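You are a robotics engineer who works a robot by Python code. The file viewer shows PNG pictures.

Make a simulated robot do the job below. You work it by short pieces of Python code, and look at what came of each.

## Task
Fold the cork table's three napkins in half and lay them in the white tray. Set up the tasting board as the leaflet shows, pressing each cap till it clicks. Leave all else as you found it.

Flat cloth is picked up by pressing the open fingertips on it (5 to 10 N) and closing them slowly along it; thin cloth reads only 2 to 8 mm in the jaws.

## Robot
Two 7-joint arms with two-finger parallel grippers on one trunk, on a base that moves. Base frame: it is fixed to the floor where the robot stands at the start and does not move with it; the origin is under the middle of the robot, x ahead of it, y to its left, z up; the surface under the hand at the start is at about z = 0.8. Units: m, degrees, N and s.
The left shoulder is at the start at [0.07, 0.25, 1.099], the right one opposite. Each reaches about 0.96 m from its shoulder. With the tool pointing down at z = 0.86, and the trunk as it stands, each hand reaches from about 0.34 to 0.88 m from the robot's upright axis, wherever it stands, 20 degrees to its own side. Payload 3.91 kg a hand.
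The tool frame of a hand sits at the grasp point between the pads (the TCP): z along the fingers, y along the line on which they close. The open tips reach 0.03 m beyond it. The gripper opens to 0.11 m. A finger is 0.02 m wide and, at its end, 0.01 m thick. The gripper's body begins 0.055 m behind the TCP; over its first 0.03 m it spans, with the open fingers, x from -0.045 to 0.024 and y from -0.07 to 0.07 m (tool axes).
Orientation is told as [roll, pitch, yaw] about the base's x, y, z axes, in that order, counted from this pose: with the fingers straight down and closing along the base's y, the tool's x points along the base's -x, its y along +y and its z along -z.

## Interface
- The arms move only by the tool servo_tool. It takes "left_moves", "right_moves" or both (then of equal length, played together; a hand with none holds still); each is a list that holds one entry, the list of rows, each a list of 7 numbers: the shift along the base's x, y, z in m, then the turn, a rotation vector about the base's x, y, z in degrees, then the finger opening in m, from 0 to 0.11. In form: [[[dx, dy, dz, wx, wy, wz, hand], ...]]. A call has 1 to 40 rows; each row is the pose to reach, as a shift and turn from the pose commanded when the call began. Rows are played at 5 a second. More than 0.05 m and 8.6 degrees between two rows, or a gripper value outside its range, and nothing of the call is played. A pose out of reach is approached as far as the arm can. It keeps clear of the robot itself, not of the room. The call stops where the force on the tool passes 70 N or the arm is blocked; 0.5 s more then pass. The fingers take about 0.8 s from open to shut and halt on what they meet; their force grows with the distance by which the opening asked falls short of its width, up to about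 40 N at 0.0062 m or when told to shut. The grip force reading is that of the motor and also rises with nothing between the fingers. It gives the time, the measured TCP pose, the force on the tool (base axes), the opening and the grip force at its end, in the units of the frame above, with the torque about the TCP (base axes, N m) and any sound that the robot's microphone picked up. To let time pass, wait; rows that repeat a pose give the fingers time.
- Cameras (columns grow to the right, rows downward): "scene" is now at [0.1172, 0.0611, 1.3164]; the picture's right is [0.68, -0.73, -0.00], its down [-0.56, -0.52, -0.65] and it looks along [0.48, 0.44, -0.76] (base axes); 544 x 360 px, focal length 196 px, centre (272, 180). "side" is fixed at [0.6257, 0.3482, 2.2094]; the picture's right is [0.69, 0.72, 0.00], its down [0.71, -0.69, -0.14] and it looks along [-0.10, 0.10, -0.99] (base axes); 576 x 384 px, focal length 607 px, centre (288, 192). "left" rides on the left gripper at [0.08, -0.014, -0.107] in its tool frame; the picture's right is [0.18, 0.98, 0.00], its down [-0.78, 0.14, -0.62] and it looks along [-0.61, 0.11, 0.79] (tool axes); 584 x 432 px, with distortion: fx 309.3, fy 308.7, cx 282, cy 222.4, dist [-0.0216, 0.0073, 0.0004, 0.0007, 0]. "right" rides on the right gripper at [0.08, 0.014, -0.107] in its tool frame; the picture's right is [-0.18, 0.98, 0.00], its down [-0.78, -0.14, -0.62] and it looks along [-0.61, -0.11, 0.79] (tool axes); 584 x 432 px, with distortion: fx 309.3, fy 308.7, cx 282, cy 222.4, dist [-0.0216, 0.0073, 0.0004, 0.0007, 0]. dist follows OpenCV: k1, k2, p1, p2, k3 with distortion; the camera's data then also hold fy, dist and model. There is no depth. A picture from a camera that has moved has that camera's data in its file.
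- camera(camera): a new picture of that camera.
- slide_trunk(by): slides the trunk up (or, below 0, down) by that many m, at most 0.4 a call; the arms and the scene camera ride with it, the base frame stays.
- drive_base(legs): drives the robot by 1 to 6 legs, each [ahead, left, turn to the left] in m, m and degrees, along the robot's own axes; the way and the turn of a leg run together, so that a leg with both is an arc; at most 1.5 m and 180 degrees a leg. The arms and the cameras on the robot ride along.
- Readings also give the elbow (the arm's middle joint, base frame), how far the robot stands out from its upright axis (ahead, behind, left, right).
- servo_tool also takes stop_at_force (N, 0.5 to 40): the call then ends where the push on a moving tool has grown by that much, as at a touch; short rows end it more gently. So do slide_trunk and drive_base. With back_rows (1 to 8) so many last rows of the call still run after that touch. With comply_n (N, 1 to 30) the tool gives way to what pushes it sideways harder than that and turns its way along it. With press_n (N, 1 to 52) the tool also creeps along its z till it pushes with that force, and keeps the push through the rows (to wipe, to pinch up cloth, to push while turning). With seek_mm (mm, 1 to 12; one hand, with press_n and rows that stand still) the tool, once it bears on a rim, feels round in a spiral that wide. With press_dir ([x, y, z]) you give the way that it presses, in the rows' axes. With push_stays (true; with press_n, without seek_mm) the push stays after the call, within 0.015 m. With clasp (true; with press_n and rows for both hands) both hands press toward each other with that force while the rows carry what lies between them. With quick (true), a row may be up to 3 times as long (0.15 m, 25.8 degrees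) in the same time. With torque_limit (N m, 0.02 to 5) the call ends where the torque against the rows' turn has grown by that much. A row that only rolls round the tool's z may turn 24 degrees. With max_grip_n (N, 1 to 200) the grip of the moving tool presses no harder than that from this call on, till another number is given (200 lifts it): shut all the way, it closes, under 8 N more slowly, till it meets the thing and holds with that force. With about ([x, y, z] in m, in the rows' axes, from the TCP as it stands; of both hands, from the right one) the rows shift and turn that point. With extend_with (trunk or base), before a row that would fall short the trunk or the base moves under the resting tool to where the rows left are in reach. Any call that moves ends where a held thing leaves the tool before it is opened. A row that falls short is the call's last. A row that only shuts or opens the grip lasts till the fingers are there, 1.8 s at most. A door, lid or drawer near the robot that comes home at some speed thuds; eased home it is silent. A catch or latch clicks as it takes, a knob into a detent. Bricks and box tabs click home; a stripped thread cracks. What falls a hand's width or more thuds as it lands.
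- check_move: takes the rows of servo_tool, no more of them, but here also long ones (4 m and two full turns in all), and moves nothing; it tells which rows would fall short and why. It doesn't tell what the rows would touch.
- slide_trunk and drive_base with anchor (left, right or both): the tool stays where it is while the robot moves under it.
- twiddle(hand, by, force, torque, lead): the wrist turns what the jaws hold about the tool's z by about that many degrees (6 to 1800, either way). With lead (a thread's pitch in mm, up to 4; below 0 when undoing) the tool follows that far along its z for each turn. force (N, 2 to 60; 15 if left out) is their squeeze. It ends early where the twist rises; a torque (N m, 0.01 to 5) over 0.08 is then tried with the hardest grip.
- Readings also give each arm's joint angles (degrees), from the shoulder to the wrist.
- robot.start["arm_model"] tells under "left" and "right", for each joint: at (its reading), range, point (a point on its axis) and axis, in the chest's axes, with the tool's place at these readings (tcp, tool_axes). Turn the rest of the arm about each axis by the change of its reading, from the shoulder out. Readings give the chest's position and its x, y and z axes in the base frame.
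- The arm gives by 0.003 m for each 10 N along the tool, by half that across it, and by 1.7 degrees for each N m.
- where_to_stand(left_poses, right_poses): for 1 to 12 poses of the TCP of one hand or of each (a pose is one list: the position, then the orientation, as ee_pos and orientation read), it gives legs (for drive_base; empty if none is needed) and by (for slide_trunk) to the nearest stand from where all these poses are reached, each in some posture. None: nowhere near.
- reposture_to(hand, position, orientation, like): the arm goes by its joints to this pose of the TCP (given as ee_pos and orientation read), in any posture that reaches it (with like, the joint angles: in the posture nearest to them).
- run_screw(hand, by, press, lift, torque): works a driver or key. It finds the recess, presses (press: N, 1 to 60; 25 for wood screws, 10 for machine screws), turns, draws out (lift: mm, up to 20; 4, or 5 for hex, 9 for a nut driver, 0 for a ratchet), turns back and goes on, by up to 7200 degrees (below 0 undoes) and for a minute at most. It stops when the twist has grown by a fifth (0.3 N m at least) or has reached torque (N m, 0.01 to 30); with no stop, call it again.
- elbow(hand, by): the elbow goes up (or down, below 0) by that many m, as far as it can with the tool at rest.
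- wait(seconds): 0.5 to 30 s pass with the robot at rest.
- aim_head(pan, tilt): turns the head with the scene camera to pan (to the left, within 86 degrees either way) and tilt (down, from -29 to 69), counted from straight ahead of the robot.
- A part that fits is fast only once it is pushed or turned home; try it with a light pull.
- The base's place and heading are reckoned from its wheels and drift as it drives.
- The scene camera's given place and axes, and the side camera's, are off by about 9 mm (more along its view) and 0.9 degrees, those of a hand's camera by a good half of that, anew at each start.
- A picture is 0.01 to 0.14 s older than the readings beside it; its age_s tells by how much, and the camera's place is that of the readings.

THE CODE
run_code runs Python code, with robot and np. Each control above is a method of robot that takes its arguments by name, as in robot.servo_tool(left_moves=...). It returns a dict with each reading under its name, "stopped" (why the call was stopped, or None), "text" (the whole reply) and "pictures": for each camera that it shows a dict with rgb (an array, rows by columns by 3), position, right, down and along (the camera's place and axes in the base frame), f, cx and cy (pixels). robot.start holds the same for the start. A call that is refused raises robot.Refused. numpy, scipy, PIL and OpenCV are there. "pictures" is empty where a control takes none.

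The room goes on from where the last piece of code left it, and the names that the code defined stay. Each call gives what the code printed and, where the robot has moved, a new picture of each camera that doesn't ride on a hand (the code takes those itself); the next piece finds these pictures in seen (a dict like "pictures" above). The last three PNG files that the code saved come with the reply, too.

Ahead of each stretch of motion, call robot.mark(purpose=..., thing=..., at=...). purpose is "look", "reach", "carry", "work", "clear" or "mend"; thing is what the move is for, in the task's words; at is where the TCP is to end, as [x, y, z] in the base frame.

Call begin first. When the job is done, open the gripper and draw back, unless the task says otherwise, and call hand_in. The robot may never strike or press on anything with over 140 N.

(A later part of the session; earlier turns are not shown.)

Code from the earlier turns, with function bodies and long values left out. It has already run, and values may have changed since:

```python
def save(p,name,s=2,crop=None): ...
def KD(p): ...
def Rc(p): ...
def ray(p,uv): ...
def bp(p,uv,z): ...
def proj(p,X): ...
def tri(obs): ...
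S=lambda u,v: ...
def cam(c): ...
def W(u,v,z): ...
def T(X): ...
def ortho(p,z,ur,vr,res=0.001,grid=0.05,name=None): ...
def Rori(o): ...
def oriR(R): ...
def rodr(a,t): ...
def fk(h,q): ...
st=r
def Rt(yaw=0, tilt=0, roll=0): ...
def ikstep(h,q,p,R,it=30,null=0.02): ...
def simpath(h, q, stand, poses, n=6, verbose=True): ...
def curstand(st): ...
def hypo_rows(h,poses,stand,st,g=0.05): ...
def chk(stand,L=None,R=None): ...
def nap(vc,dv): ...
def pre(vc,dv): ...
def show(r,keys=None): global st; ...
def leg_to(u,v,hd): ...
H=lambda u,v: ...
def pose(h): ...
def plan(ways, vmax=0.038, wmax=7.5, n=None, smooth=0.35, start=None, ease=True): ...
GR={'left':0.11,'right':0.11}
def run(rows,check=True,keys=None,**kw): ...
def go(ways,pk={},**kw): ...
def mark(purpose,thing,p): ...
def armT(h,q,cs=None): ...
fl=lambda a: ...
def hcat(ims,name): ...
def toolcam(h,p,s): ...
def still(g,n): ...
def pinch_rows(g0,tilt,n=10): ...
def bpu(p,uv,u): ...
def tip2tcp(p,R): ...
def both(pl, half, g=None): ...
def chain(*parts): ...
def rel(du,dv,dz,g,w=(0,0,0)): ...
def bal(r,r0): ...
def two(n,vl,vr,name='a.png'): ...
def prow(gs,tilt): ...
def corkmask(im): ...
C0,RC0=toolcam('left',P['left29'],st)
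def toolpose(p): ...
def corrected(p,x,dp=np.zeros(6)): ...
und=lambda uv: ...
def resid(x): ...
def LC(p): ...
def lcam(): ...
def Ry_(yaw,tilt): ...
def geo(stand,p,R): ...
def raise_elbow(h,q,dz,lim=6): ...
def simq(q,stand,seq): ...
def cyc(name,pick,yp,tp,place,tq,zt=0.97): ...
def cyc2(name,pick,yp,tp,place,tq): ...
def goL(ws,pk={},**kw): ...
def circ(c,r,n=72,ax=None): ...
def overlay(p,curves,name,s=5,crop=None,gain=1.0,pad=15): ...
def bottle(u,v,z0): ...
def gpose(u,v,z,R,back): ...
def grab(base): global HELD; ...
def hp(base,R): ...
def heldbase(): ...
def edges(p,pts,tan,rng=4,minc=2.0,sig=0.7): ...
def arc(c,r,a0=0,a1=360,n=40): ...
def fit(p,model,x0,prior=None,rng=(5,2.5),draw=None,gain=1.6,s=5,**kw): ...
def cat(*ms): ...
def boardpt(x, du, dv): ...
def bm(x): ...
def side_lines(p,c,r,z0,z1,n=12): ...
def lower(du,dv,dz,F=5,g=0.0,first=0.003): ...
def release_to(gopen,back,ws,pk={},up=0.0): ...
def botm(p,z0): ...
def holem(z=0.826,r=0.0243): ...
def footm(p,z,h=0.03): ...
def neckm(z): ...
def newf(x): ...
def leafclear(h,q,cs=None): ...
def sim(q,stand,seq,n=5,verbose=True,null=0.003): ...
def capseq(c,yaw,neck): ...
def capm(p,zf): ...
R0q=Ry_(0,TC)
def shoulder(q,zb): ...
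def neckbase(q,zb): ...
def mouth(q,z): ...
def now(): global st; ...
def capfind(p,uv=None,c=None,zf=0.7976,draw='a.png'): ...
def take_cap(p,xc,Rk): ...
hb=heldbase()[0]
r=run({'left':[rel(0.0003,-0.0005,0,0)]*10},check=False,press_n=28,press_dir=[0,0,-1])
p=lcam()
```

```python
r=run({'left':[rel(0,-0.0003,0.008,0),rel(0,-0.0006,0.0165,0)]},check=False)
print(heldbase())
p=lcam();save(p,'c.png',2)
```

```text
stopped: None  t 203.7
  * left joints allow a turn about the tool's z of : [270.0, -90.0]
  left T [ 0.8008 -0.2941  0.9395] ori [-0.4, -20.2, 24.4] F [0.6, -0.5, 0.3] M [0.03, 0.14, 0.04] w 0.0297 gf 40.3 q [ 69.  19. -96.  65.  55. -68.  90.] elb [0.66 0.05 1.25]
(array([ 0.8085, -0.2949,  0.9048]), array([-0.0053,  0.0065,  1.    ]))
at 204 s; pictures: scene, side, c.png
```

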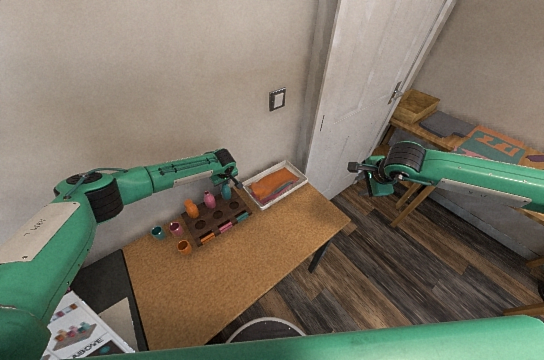

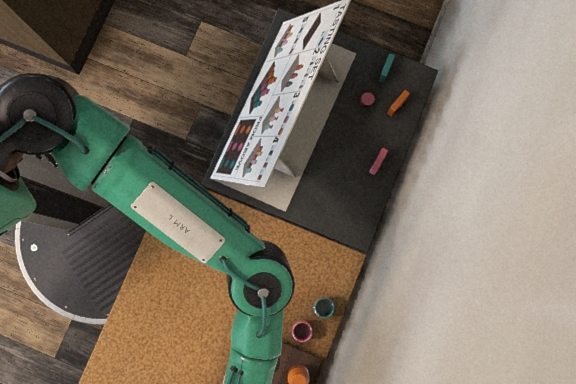

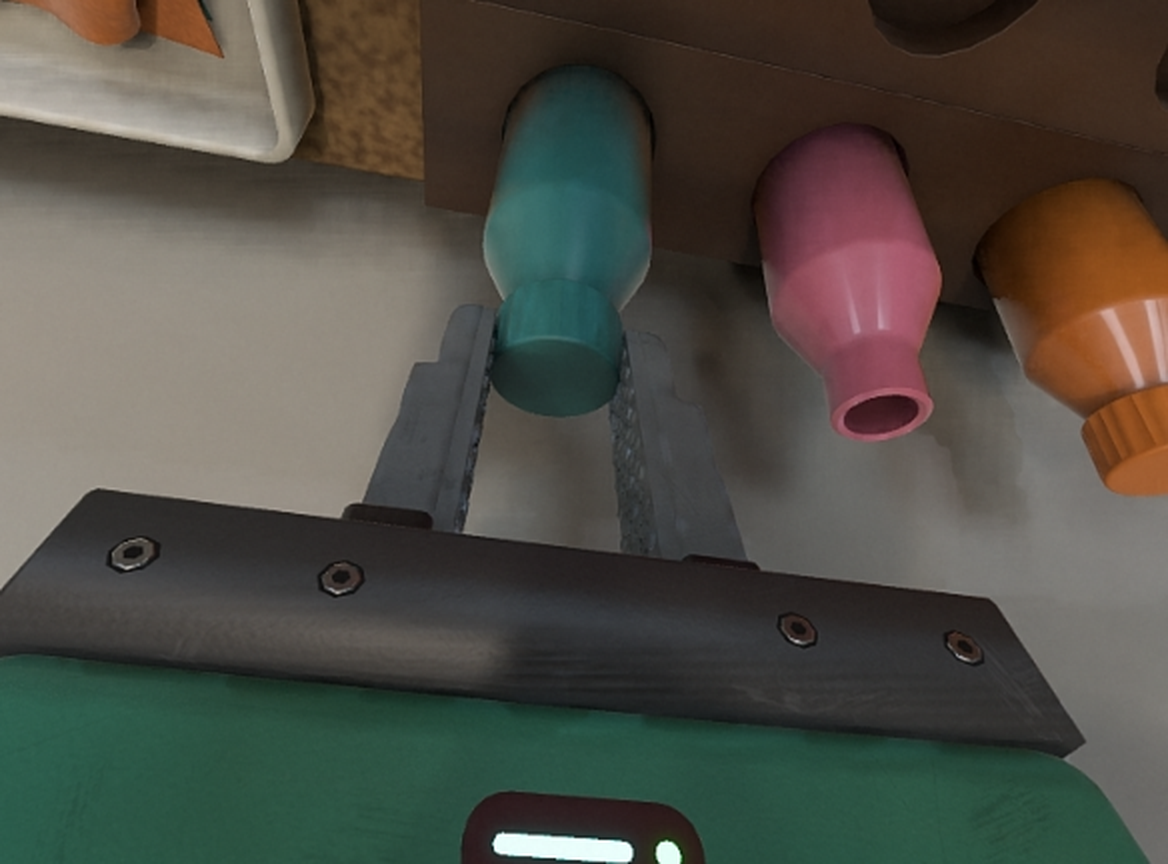

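```python
lower(-0.0003,0.0003,0.008,F=4,first=0.002)
Rk=Ry_(115,20);g=gpose(0.713,0.520,0.8085,Rk,0.024)
q=st['left_joint angles']
sim(q,curstand(st),[('w0',np.array([0.785,-0.29,0.975]),R0q),('w1',np.array([0.74,0.10,0.975]),Ry_(62,20)),('w2',np.array([0.735,0.30,0.93]),Ry_(102,20)),('hov',g-0.05*Rk[:,2],Rk),('g',g,Rk)])
print(g,g-0.05*Rk[:,2])
```

```text
stopped: stopped in row 3 (left hand): the force on the tool changed by as much as was asked; the commanded pose now lies on the row's line, as far along as the tool got  t 205.0
  * left joints allow a turn about the tool's z of : [270.0, -90.0]
  * stopped in row 3 (left hand) : the force on the tool changed by as much as was asked; the commanded pose now lies on the row's line, as far along as the tool got
  left T [ 0.8011 -0.2939  0.9363] ori [-0.4, -20.2, 24.4] F [0.7, -0.4, 0.7] M [-0.02, 0.16, 0.03] w 0.0297 gf 40.0 q [ 69.  19. -96.  65.  55. -68.  90.] elb [0.66 0.05 1.25]
  held base [ 0.8088 -0.2948  0.9016]
  w0      err 0.000 [ 71.  21. -95.  70.  56. -72.  90.] elb [0.66 0.06 1.27] clear [0.179 0.195 0.465 0.45  0.037]
  w1      err 0.000 [ 62.  67. -92. 107.  57. -82. 142.] elb [0.61 0.37 1.31] clear [0.15  0.113 0.135 0.112 0.042]
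  w2      err 0.000 [ 53.  82. -93.  96.  69. -69. 158.] elb [0.55 0.44 1.34] clear [0.177 0.086 0.09  0.078 0.044]
  hov     err 0.000 [ 43.  86. -99.  74.  87. -50. 142.] elb [0.53 0.46 1.35] clear [0.221 0.055 0.095 0.093 0.043]
  g       err 0.000 [  38.   80. -101.   66.   91.  -44.  139.] elb [0.54 0.45 1.32] clear [0.192 0.03  0.096 0.112 0.044]
[0.7165 0.5126 0.8311] [0.7237 0.4971 0.878 ]
at 205 s; pictures: scene, side
```

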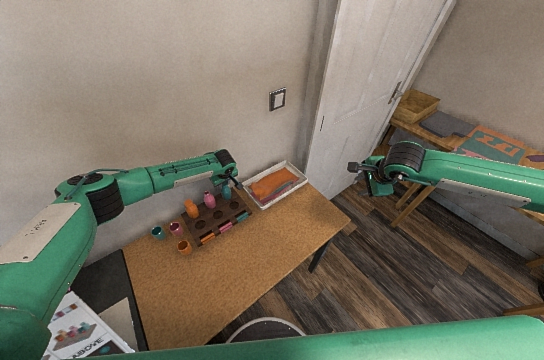

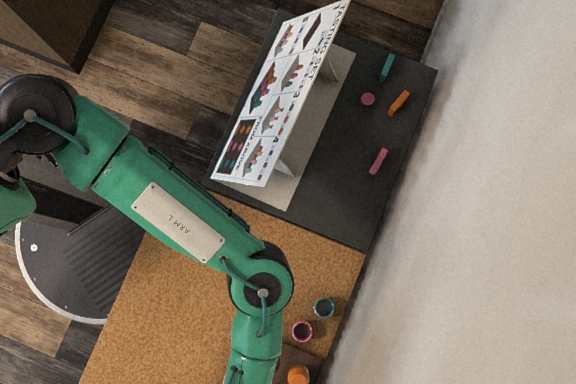

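```python
for yw in (105,115,125,135):
    Rk=Ry_(yw,20);g=gpose(0.713,0.520,0.8085,Rk,0.024);print(yw)
    sim(q,curstand(st),[('w1',np.array([0.74,0.10,0.975]),Ry_(62,20)),('w2',np.array([0.735,0.30,0.93]),Ry_(102,20)),('hov',g-0.05*Rk[:,2],Rk),('g',g,Rk)])
```

```text
105
  w1      err 0.000 [ 62.  67. -92. 107.  57. -82. 142.] elb [0.61 0.37 1.31] clear [0.142 0.113 0.135 0.112 0.036]
  w2      err 0.000 [ 53.  82. -93.  96.  69. -69. 158.] elb [0.55 0.44 1.34] clear [0.177 0.086 0.09  0.078 0.044]
  hov     err 0.000 [  43.   87. -100.   78.   81.  -47.  138.] elb [0.53 0.47 1.36] clear [0.222 0.047 0.082 0.092 0.047]
  g       err 0.000 [  38.   82. -102.   69.   86.  -41.  135.] elb [0.54 0.45 1.33] clear [0.199 0.023 0.082 0.102 0.06 ]
115
  w1      err 0.000 [ 62.  67. -92. 107.  57. -82. 142.] elb [0.61 0.37 1.31] clear [0.142 0.113 0.135 0.112 0.036]
  w2      err 0.000 [ 53.  82. -93.  96.  69. -69. 158.] elb [0.55 0.44 1.34] clear [0.177 0.086 0.09  0.078 0.044]
  hov     err 0.000 [ 43.  86. -99.  74.  87. -50. 142.] elb [0.53 0.46 1.35] clear [0.221 0.055 0.095 0.093 0.043]
  g       err 0.000 [  38.   80. -101.   66.   91.  -44.  139.] elb [0.54 0.45 1.32] clear [0.192 0.03  0.096 0.112 0.044]
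125
  w1      err 0.000 [ 62.  67. -92. 107.  57. -82. 142.] elb [0.61 0.37 1.31] clear [0.142 0.113 0.135 0.112 0.036]
  w2      err 0.000 [ 53.  82. -93.  96.  69. -69. 158.] elb [0.55 0.44 1.34] clear [0.177 0.086 0.09  0.078 0.044]
  hov     err 0.000 [ 43.  85. -98.  70.  92. -53. 146.] elb [0.53 0.46 1.35] clear [0.219 0.063 0.098 0.095 0.022]
  g       err 0.000 [  38.   79. -100.   63.   97.  -47.  143.] elb [0.55 0.44 1.32] clear [0.186 0.036 0.108 0.121 0.024]
135
  w1      err 0.000 [ 62.  67. -92. 107.  57. -82. 142.] elb [0.61 0.37 1.31] clear [0.142 0.113 0.135 0.112 0.036]
  w2      err 0.000 [ 53.  82. -93.  96.  69. -69. 158.] elb [0.55 0.44 1.34] clear [0.177 0.086 0.09  0.078 0.044]
  hov     err 0.000 [ 42.  83. -97.  67.  98. -55. 150.] elb [0.54 0.46 1.34] clear [0.212 0.069 0.1   0.097 0.004]
  g       err 0.000 [ 37.  78. -99.  60. 102. -50. 147.] elb [0.55 0.44 1.31] clear [0.18  0.04  0.118 0.132 0.006]
at 205 s; pictures: none, as the robot has not moved
```

```python
Rk=Ry_(117,20);g=gpose(0.713,0.520,0.8085,Rk,0.024);hv=g-0.05*Rk[:,2]
mark('clear','teal cap',(0.787,-0.294,0.975))
p0,Ra=pose('left');GR['left']=0.046
run(chain({'left':still(0.046,1)},{'left':[rel(-0.006,0,0.017,0.046)]}) if False else {'left':still(0.046,1)},check=False)
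mark('reach','pink cap',g)
goL([(p0-0.04*Ra[:,2],Ra,0.046),(np.array([0.76,-0.12,0.995]),Ry_(22,20),0.046),(np.array([0.74,0.10,0.975]),Ry_(62,20),0.046),(np.array([0.735,0.30,0.93]),Ry_(102,20),0.046),(hv,Rk,0.046)])
p=lcam();save(p,'c.png',2)
xc=capfind(p,c=(0.713,0.520))
```

```text
stopped: None  t 205.6
  * left_mean force : [0.7, -0.35, 1.08]
  * right_mean force : [0.13, 0.15, 0.69]
  * left joints allow a turn about the tool's z of : [270.0, -90.0]
  left T [ 0.8007 -0.2931  0.9362] ori [-0.3, -20.2, 24.4] F [0.7, -0.3, 1.3] M [0.02, 0.14, 0.03] w 0.0457 gf 0.0 q [ 69.  19. -96.  65.  55. -68.  90.] elb [0.66 0.05 1.25]
stopped: None  t 211.4
  * left joints allow a turn about the tool's z of : [310.0, -20.0]
  left T [0.7243 0.4963 0.8783] ori [-0.2, -20.0, 140.7] F [-0.3, 0.9, -0.6] M [-0.11, -0.02, 0.02] w 0.0457 gf 0.2 q [ 42.  87. -98.  76.  86. -50. 144.] elb [0.53 0.47 1.36]
  leaflet clearance [0.231 0.055 0.091 0.104 0.045]
  fit [0.7143 0.5219 0.0155] n 58 / 60 mad px 0.11
at 211 s; pictures: scene, side, c.png, a.png
```

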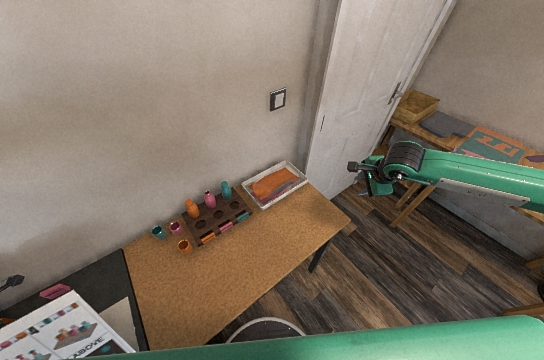

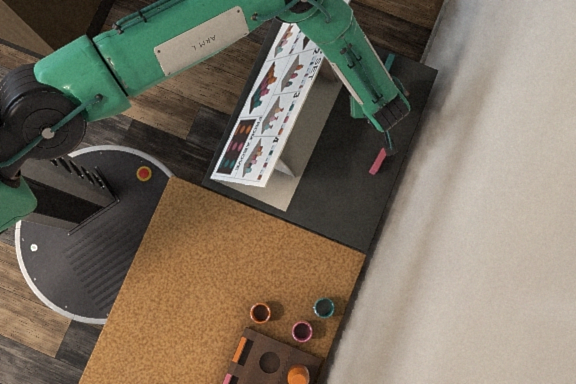

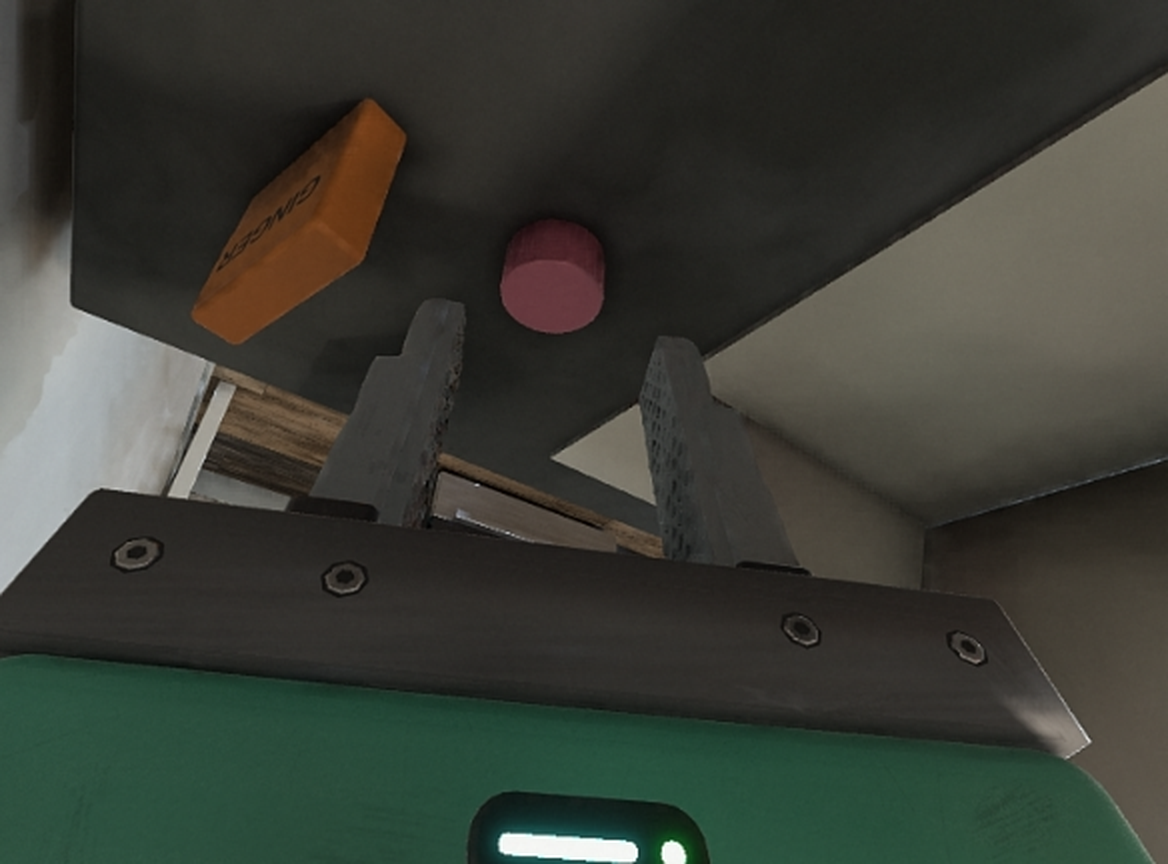

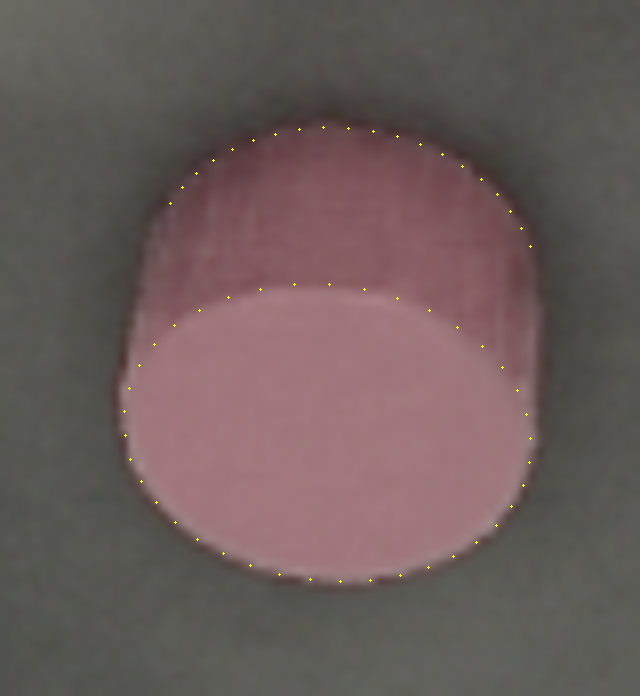

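```python
pTag1=p
take_cap(p,xc,Rk)
pTag2=lcam();save(pTag2,'c.png',2)
```

```text
stopped: None  t 212.8
  * left joints allow a turn about the tool's z of : [310.0, -30.0]
  left T [0.7181 0.5155 0.8301] ori [0.4, -19.9, 141.0] F [-0.5, 0.9, -0.8] M [-0.11, -0.04, 0.02] w 0.0457 gf 0.0 q [  41.   81. -104.   66.   94.  -44.  139.] elb [0.55 0.45 1.32]
  leaflet clearance [0.197 0.032 0.097 0.122 0.049]
  fit [0.7146 0.5213 0.0156] n 57 / 60 mad px 0.14
top [0.7134 0.5233 0.8128] [0.0001, 0.0001]
stopped: None  t 213.9
  * left_mean force : [-0.49, 0.88, -0.37]
  * right_mean force : [-0.15, -0.16, 0.65]
  * left joints allow a turn about the tool's z of : [310.0, -30.0]
  left T [0.7174 0.5148 0.8308] ori [0.1, -20.1, 141.1] F [-0.3, 0.9, 0.0] M [-0.11, -0.03, 0.02] w 0.0297 gf 40.0 q [  41.   81. -104.   67.   93.  -44.  140.] elb [0.55 0.45 1.32]
  fit [0.7143 0.5228 0.0161] n 40 / 40 mad px 0.15
held at (array([ 0.0039, -0.0009,  0.0356]), array([-0.3437,  0.0016, -0.9391]))
at 214 s; pictures: scene, side, a.png, c.png
```

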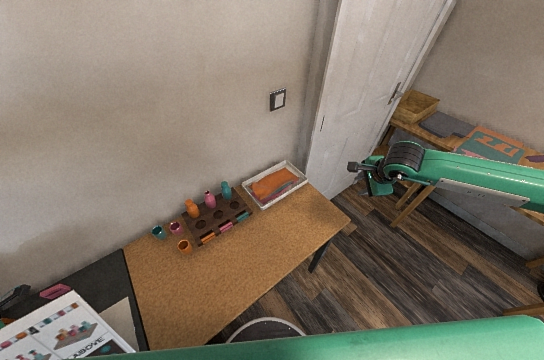

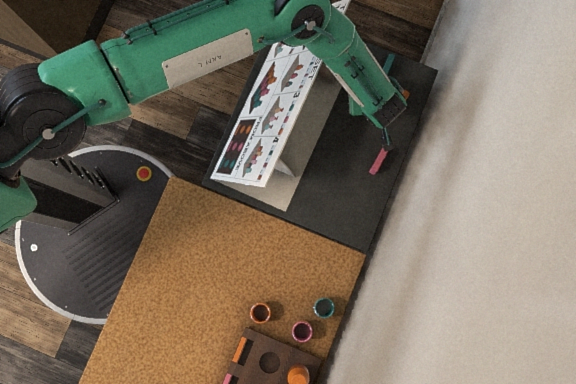

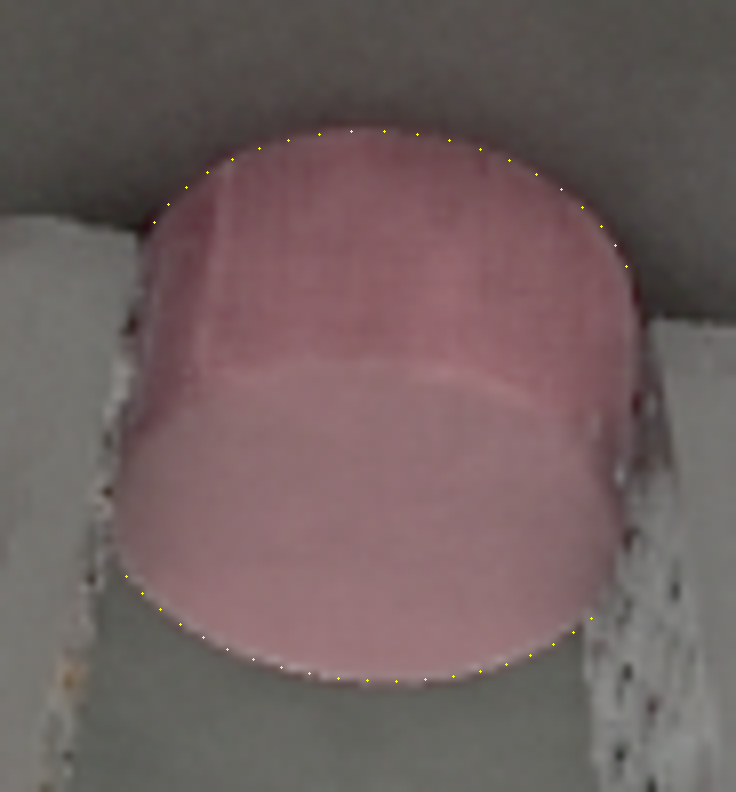

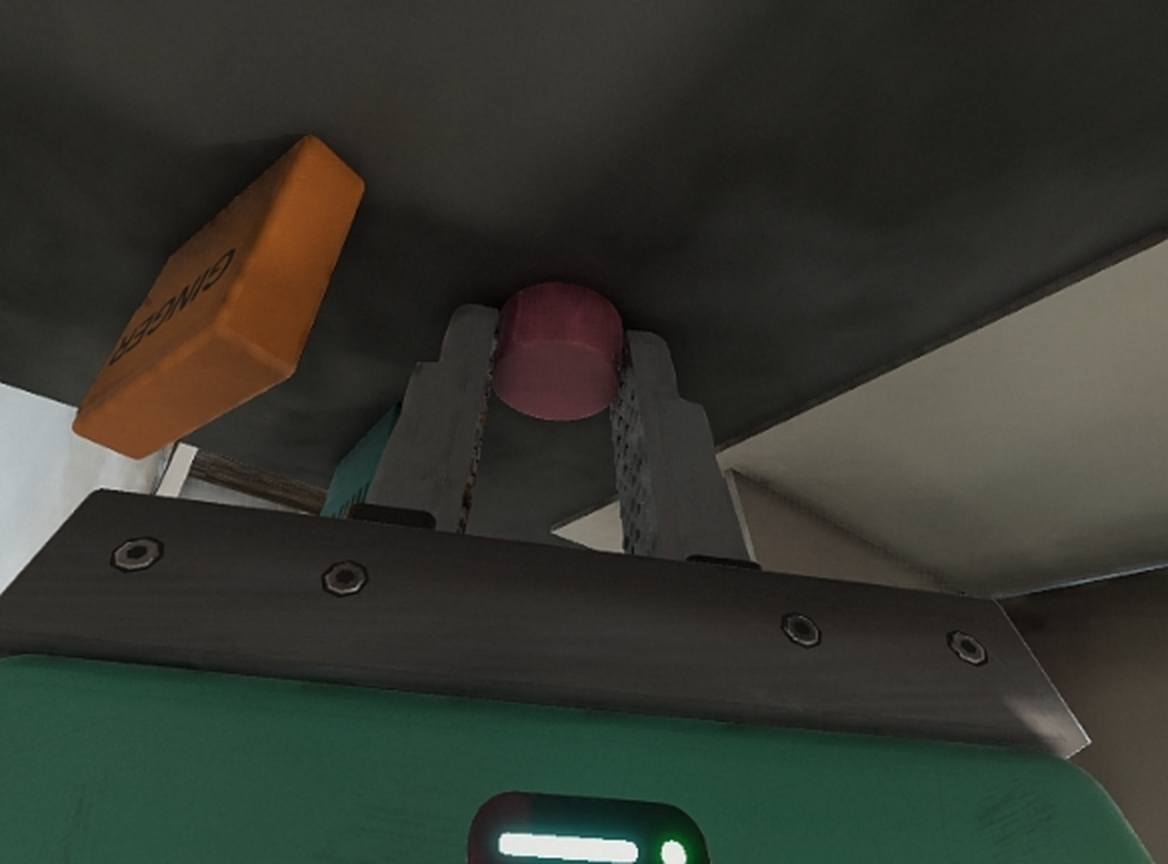

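```python
tgt=hp((0.8065,-0.2085,0.9263),R0q)
mark('carry','pink cap',tgt)
p0,Ra=pose('left')
goL([(p0+[0.004,-0.015,0.05],Rk,0),(np.array([0.735,0.30,0.935]),Ry_(102,20),0),(np.array([0.74,0.10,0.975]),Ry_(62,20),0),(hp((0.775,-0.13,0.958),Ry_(14,20)),Ry_(14,20),0),(hp((0.803,-0.203,0.943),R0q),R0q,0),(tgt,R0q,0)])
p=lcam();hb=heldbase()[0];print(heldbase())
save(p,'c.png',2)
xs=fit(p,shoulder(p,0.813),[0.8075,-0.2085,0.0222],[.01,.01,.002],rng=(5,2.5),draw='',s=6,gain=2);i1=fit.im
xm=fit(p,mouth(p,0.9152),[0.8075,-0.2085],[.01,.01],rng=(5,2.5),draw='a.png',s=8,gain=2)
xc=fit(p,capm(p,hb[2]),[hb[0],hb[1],0.0158],[.01,.01,.0005],rng=(5,2),draw='b.png',s=6,gain=2,minc=1.0)
```

```text
stopped: None  t 219.5
  * left joints allow a turn about the tool's z of : [270.0, -140.0]
  left T [ 0.7986 -0.2073  0.961 ] ori [0.1, -20.1, 24.1] F [0.7, -0.2, 1.4] M [-0.01, 0.14, 0.03] w 0.0297 gf 39.7 q [ 70.  33. -96.  82.  53. -70.  92.] elb [0.68 0.14 1.27]
  leaflet clearance [0.155 0.17  0.386 0.375 0.038]
(array([ 0.8072, -0.2082,  0.9262]), array([-0.,  0.,  1.]))
  fit [ 0.8089 -0.2089  0.0232] n 42 / 44 mad px 0.22
  fit [ 0.8087 -0.2093] n 32 / 36 mad px 0.10
  fit [ 0.8071 -0.2074  0.0158] n 40 / 40 mad px 0.19
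at 220 s; pictures: scene, side, c.png, a.png, b.png
```

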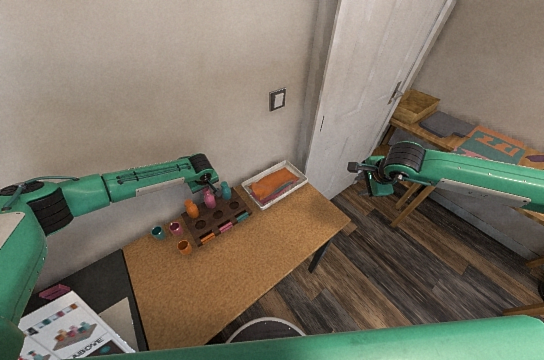

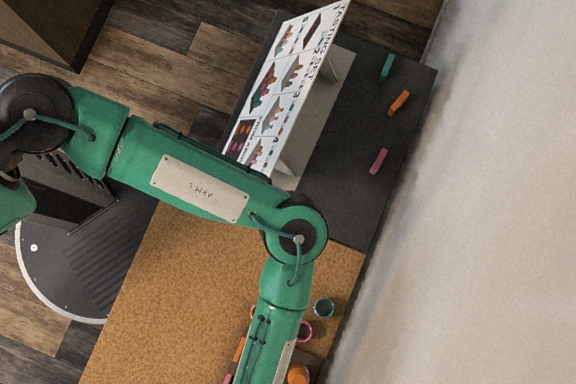

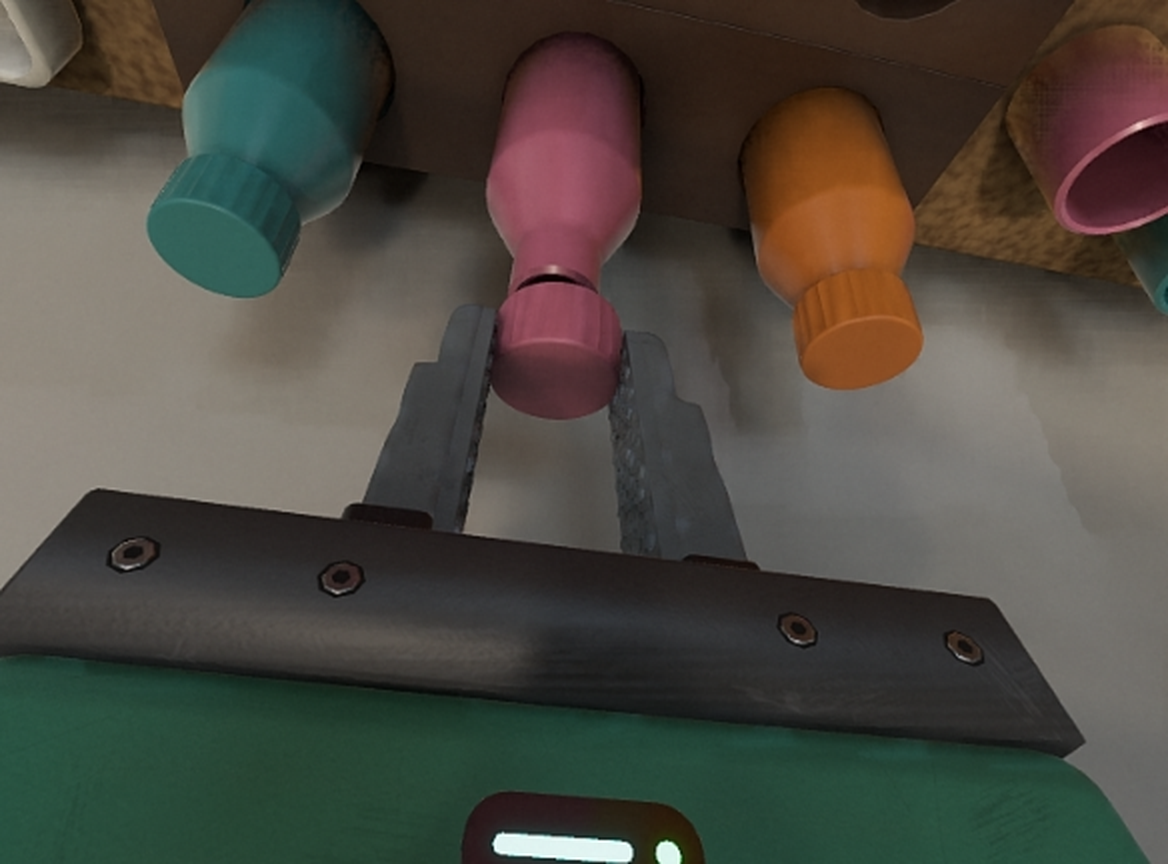

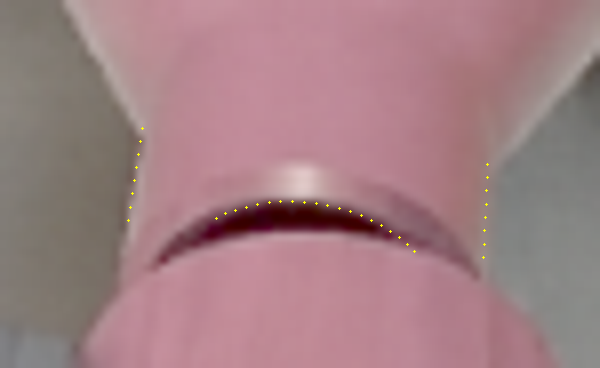

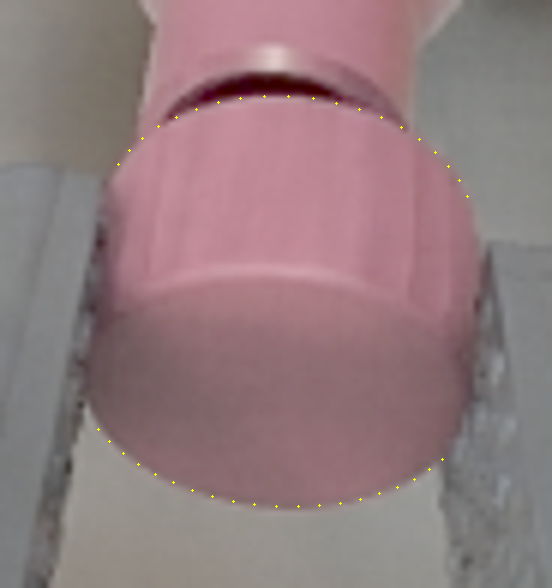

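```python
run({'left':[rel(0.0006,-0.001,-0.005,0),rel(0.0011,-0.0019,-0.0092,0)]},check=False)
p=lcam()
hb=heldbase()[0];print(hb)
xs=fit(p,shoulder(p,0.813),[0.8087,-0.209,0.023],[.01,.01,.002],rng=(5,2.5),draw='a.png',s=6,gain=2)
xc=fit(p,capm(p,hb[2]),[hb[0],hb[1],0.0158],[.01,.01,.0005],rng=(5,2),draw='b.png',s=6,gain=2,minc=1.0)
xn=fit(p,lambda x:side_lines(p,x[:2],0.012,0.9152-0.016,0.9152-0.010,8),[0.8087,-0.2093],[.0002,.01],rng=(5,2.5))
```

```text
stopped: None  t 220.3
  * left joints allow a turn about the tool's z of : [270.0, -140.0]
  left T [ 0.7993 -0.2094  0.9521] ori [0.1, -20.1, 24.1] F [0.6, -0.3, 1.1] M [0.01, 0.13, 0.02] w 0.0297 gf 40.2 q [ 69.  32. -96.  81.  53. -70.  92.] elb [0.68 0.14 1.26]
[ 0.8079 -0.2102  0.9173]
  fit [ 0.8087 -0.2091  0.023 ] n 42 / 44 mad px 0.09
  fit [ 0.8076 -0.2095  0.0157] n 40 / 40 mad px 0.18
  fit [ 0.8086 -0.2094] n 14 / 16 mad px 0.32
at 220 s; pictures: scene, side, a.png, b.png
```

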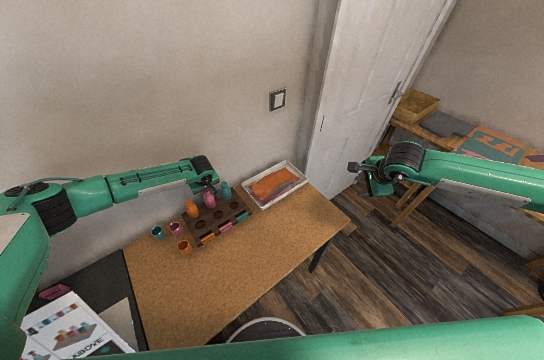

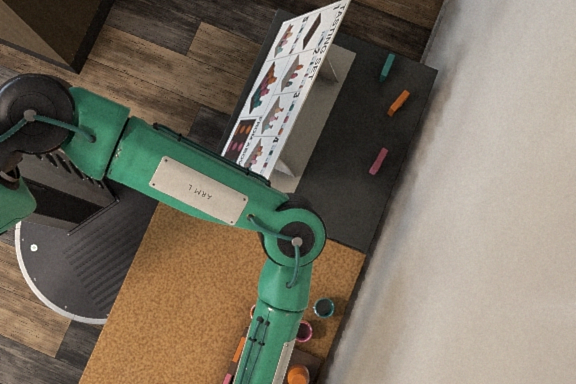

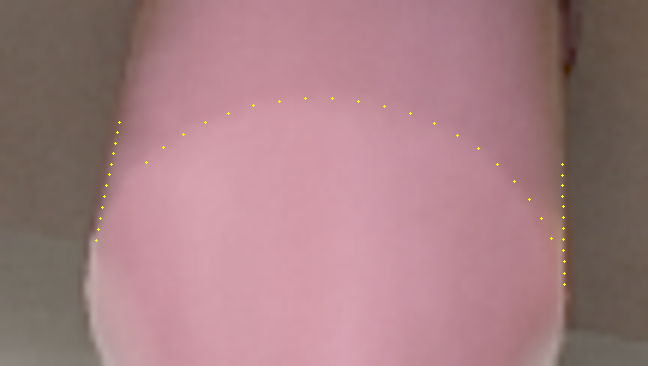

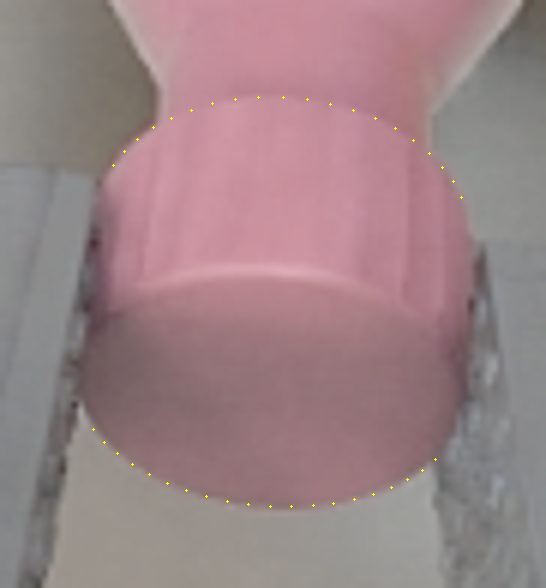

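```python
mark('work','pink cap',(0.80,-0.2092,0.9355))
r=run({'left':[rel(0.0009,0.0002,0,0)]*10},check=False,press_n=28,press_dir=[0,0,-1])
print(heldbase())
p=lcam();save(p,'c.png',2)
```

```text
stopped: None  t 222.5
  * left_mean force : [-0.86, 1.47, 18.49]
  * right_mean force : [0.06, -0.21, 0.74]
  * left joints allow a turn about the tool's z of : [270.0, -140.0]
  * heard : snap
  left T [ 0.8004 -0.2103  0.9357] ori [0.2, -20.3, 24.2] F [-1.9, 2.9, 27.7] M [0.22, 0.19, 0.04] w 0.0297 gf 39.7 q [ 67.  31. -96.  78.  52. -68.  91.] elb [0.67 0.13 1.25]
(array([ 0.809 , -0.2111,  0.9009]), array([-0.0035, -0.0017,  1.    ]))
at 223 s; pictures: scene, side, c.png
```

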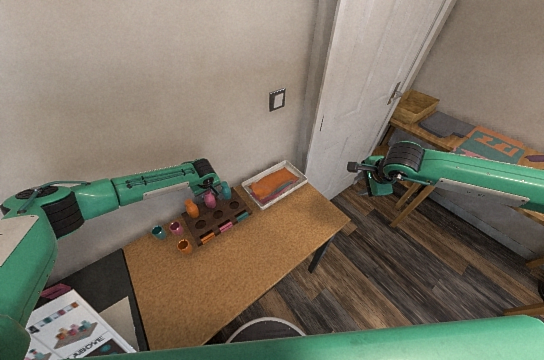

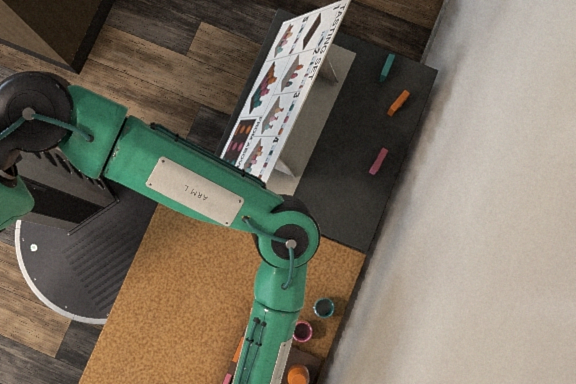

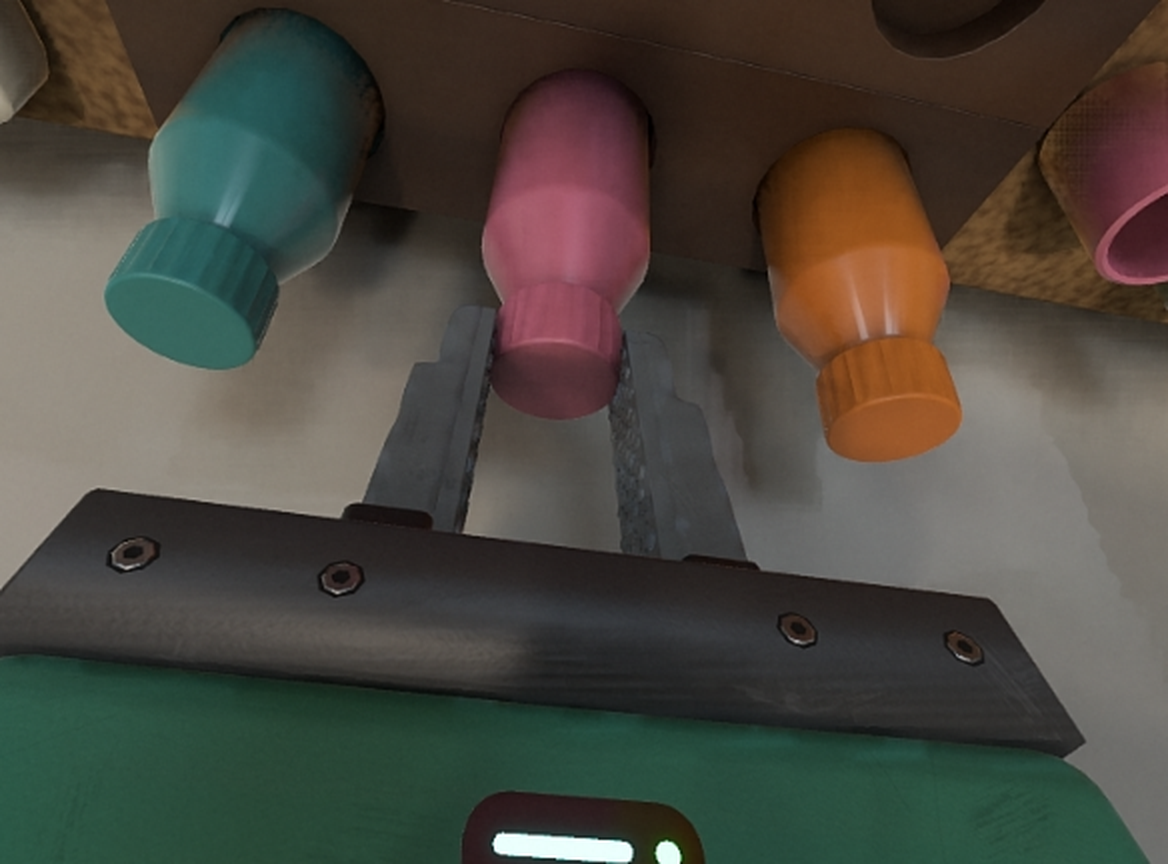

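```python
r=run({'left':[rel(-0.0002,-0.0002,0.008,0),rel(-0.0004,-0.0004,0.0165,0)]},check=False)
print(heldbase())
p=lcam();save(p,'c.png',2)
```

```text
stopped: None  t 223.4
  * left joints allow a turn about the tool's z of : [270.0, -140.0]
  left T [ 0.8002 -0.2092  0.9387] ori [0.1, -19.7, 24.2] F [0.9, -0.6, -0.1] M [0.05, 0.16, 0.05] w 0.0297 gf 39.9 q [ 67.  32. -95.  79.  52. -69.  91.] elb [0.67 0.13 1.25]
(array([ 0.8085, -0.21  ,  0.9039]), array([0.007, 0.   , 1.   ]))
at 223 s; pictures: scene, side, c.png
```

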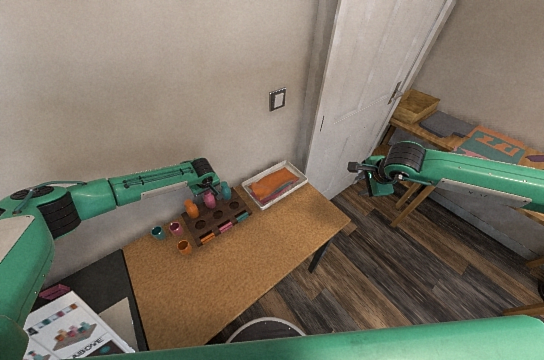

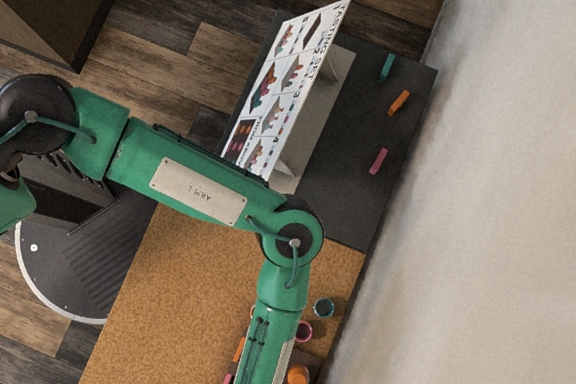

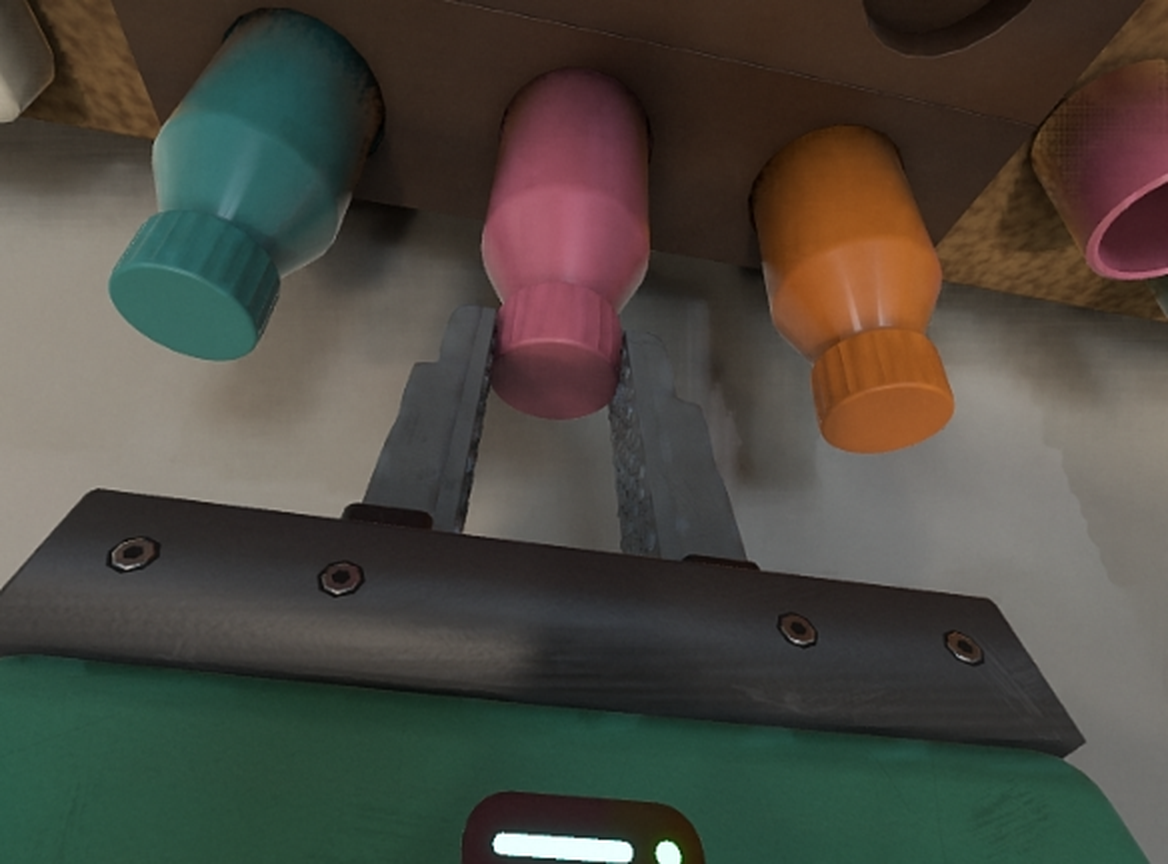

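```python
lower(0.0,0.0,0.008,F=4,first=0.002)
hb=heldbase()[0];assert abs(hb[2]-0.901)<0.0016
Rc=Ry_(10,22);g=gpose(0.805,0.037,0.834,Rc,0.018);hv=g-0.05*Rc[:,2]
p0,Ra=pose('left')
sim(st['left_joint angles'],curstand(st),[('w0',p0-0.04*Ra[:,2],Ra),('w1',np.array([0.772,-0.05,0.972]),Ry_(7,21)),('hov',hv,Rc),('g',g,Rc)])
mark('clear','pink cap',p0-0.04*Ra[:,2])
run({'left':still(0.046,1)},check=False)
mark('reach','teal cup',g)
goL([(p0-0.038*Ra[:,2],Ra,0.046),(np.array([0.772,-0.06,0.975]),Ry_(6,21),0.055),(hv,Rc,0.058)])
p=lcam();save(p,'c.png',2)
```

```text
stopped: stopped in row 3 (left hand): the force on the tool changed by as much as was asked; the commanded pose now lies on the row's line, as far along as the tool got  t 224.7
  * left joints allow a turn about the tool's z of : [270.0, -140.0]
  * stopped in row 3 (left hand) : the force on the tool changed by as much as was asked; the commanded pose now lies on the row's line, as far along as the tool got
  left T [ 0.8003 -0.2092  0.9357] ori [0.1, -19.7, 24.2] F [0.7, -0.5, 0.6] M [0.05, 0.16, 0.04] w 0.0297 gf 40.0 q [ 67.  31. -95.  79.  52. -69.  91.] elb [0.67 0.13 1.25]
  held base [ 0.8086 -0.21    0.9009]
  w0      err 0.000 [ 69.  33. -94.  82.  54. -72.  91.] elb [0.67 0.14 1.27] clear [0.144 0.158 0.387 0.376 0.038]
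  w1      err 0.000 [ 66.  53. -95. 102.  48. -71.  99.] elb [0.65 0.28 1.29] clear [0.149 0.136 0.242 0.23  0.044]
  hov     err 0.000 [ 59.  59. -98.  97.  41. -61. 102.] elb [0.63 0.32 1.27] clear [0.137 0.076 0.167 0.196 0.041]
  g       err 0.000 [ 55.  55. -98.  89.  41. -55. 100.] elb [0.63 0.3  1.25] clear [0.115 0.061 0.168 0.202 0.022]
stopped: None  t 225.2
  * left_mean force : [0.79, -0.39, 1.05]
  * right_mean force : [0.07, 0.15, 0.57]
  * left joints allow a turn about the tool's z of : [270.0, -140.0]
  left T [ 0.8003 -0.2101  0.936 ] ori [0.2, -19.7, 24.2] F [0.7, -0.4, 1.2] M [0.02, 0.14, 0.03] w 0.0457 gf 0.1 q [ 67.  31. -95.  78.  52. -69.  91.] elb [0.67 0.13 1.25]
stopped: None  t 228.4
  * left joints allow a turn about the tool's z of : [290.0, -80.0]
  left T [0.7801 0.0335 0.8966] ori [-0.2, -22.1, 33.8] F [0.8, 0.0, 1.1] M [-0.04, 0.15, 0.03] w 0.0583 gf 0.1 q [ 58.  60. -98.  99.  40. -61. 102.] elb [0.63 0.33 1.27]
  leaflet clearance [0.14  0.075 0.16  0.189 0.047]
Traceback (most recent call last):
  File "code49", line 3, in lcam
    def lcam(): return LC(cam('left'))
                       ~~^^^^^^^^^^^^^
  File "code49", line 2, in LC
    def LC(p): return corrected(p,XC)
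                      ~~~~~~~~~^^^^^^
  File "code48", line 10, in corrected
    o,Rt_=toolpose(p);o=o+dp[:3];Rt_=Rot.from_rotvec(dp[3:]).as_matrix()@Rt_
          ~~~~~~~~^^^
  File "code48", line 8, in toolpose
    Rt_=Rc(p).T@RC0; return np.array(p['position'])-Rt_@C0,Rt_
        ~~^^^
TypeError: 'numpy.ndarray' object is not callable
at 228 s; pictures: scene, side
```

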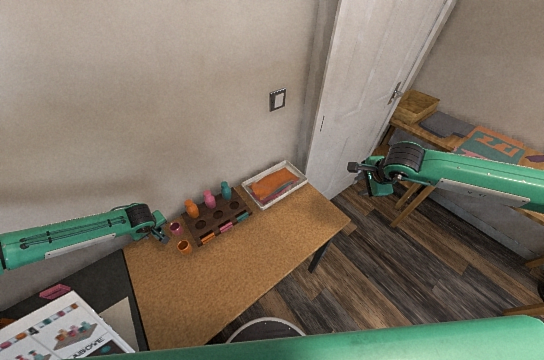

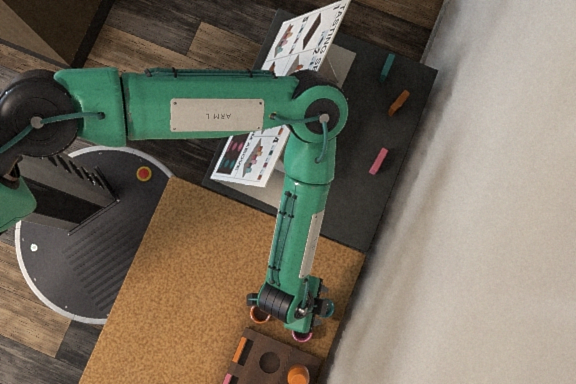

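```python
Rcup=Rc
def Rc(p): return np.array([p['right'],p['down'],p['along']],float)
print(RC0,C0)
pr=cam('left');print(toolpose(pr)[0],st['left_ee_pos'])
p=lcam();save(p,'c.png',2)
```

```text
[[ 0.1774  0.9841  0.0008]
 [-0.7767  0.1405 -0.614 ]
 [-0.6044  0.1083  0.7893]] [ 0.0803 -0.0137 -0.1071]
[0.6996 0.3478 0.8971] [0.699, 0.3479, 0.8966]
at 228 s; pictures: c.png
```

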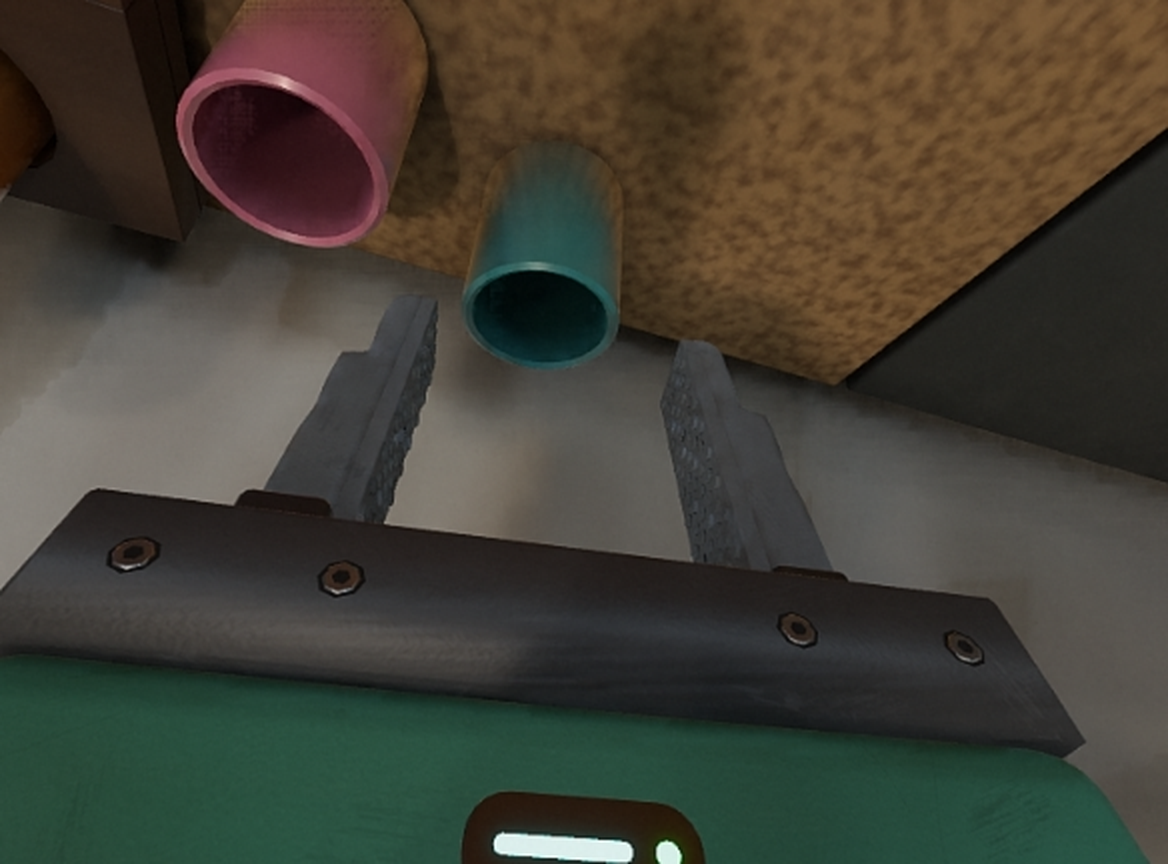

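```python
def cupm(p,zf,foot=True,inner=True):
    def m(x):
        o=T(p['position']);a=np.degrees(np.arctan2(o[1]-x[1],o[0]-x[0]));zt=zf+x[3]
        L=[arc((x[0],x[1],zt),x[2],a+95,a+265,24),side_lines(p,x[:2],x[2],zf+0.012,zt-0.004)]
        if inner: L.append(arc((x[0],x[1],zt),x[2]-x[4],a-70,a+70,20))
        if foot: L.append(arc((x[0],x[1],zf),x[2],a-70,a+70,24))
        return cat(*L)
    return m
print(T(bp(p,H(541,315),0.846)) if True else 0, T(bp(p,H(283,158),0.846)))
c0=T(bp(p,H(541,315),0.846)).ravel()
xt=fit(p,cupm(p,0.7995),[c0[0],c0[1],0.021,0.046,0.0025],[.01,.01,.003,.005,.001],rng=(4,2.5,2),draw='a.png',s=7,gain=2)
c0=T(bp(p,H(283,158),0.846)).ravel()
xp=fit(p,cupm(p,0.7995),[c0[0],c0[1],0.021,0.046,0.0025],[.01,.01,.003,.005,.001],rng=(4,2.5,2),draw='b.png',s=6,gain=2)
pCup=p
```

```text
[0.8049 0.0336 0.846 ] [ 0.7781 -0.0356  0.846 ]
  fit [0.8031 0.0335 0.0215 0.048  0.0042] n 76 / 92 mad px 0.29
  fit [ 0.7778 -0.0357  0.0208  0.0486  0.002 ] n 50 / 92 mad px 0.30
at 228 s; pictures: a.png, b.png
```

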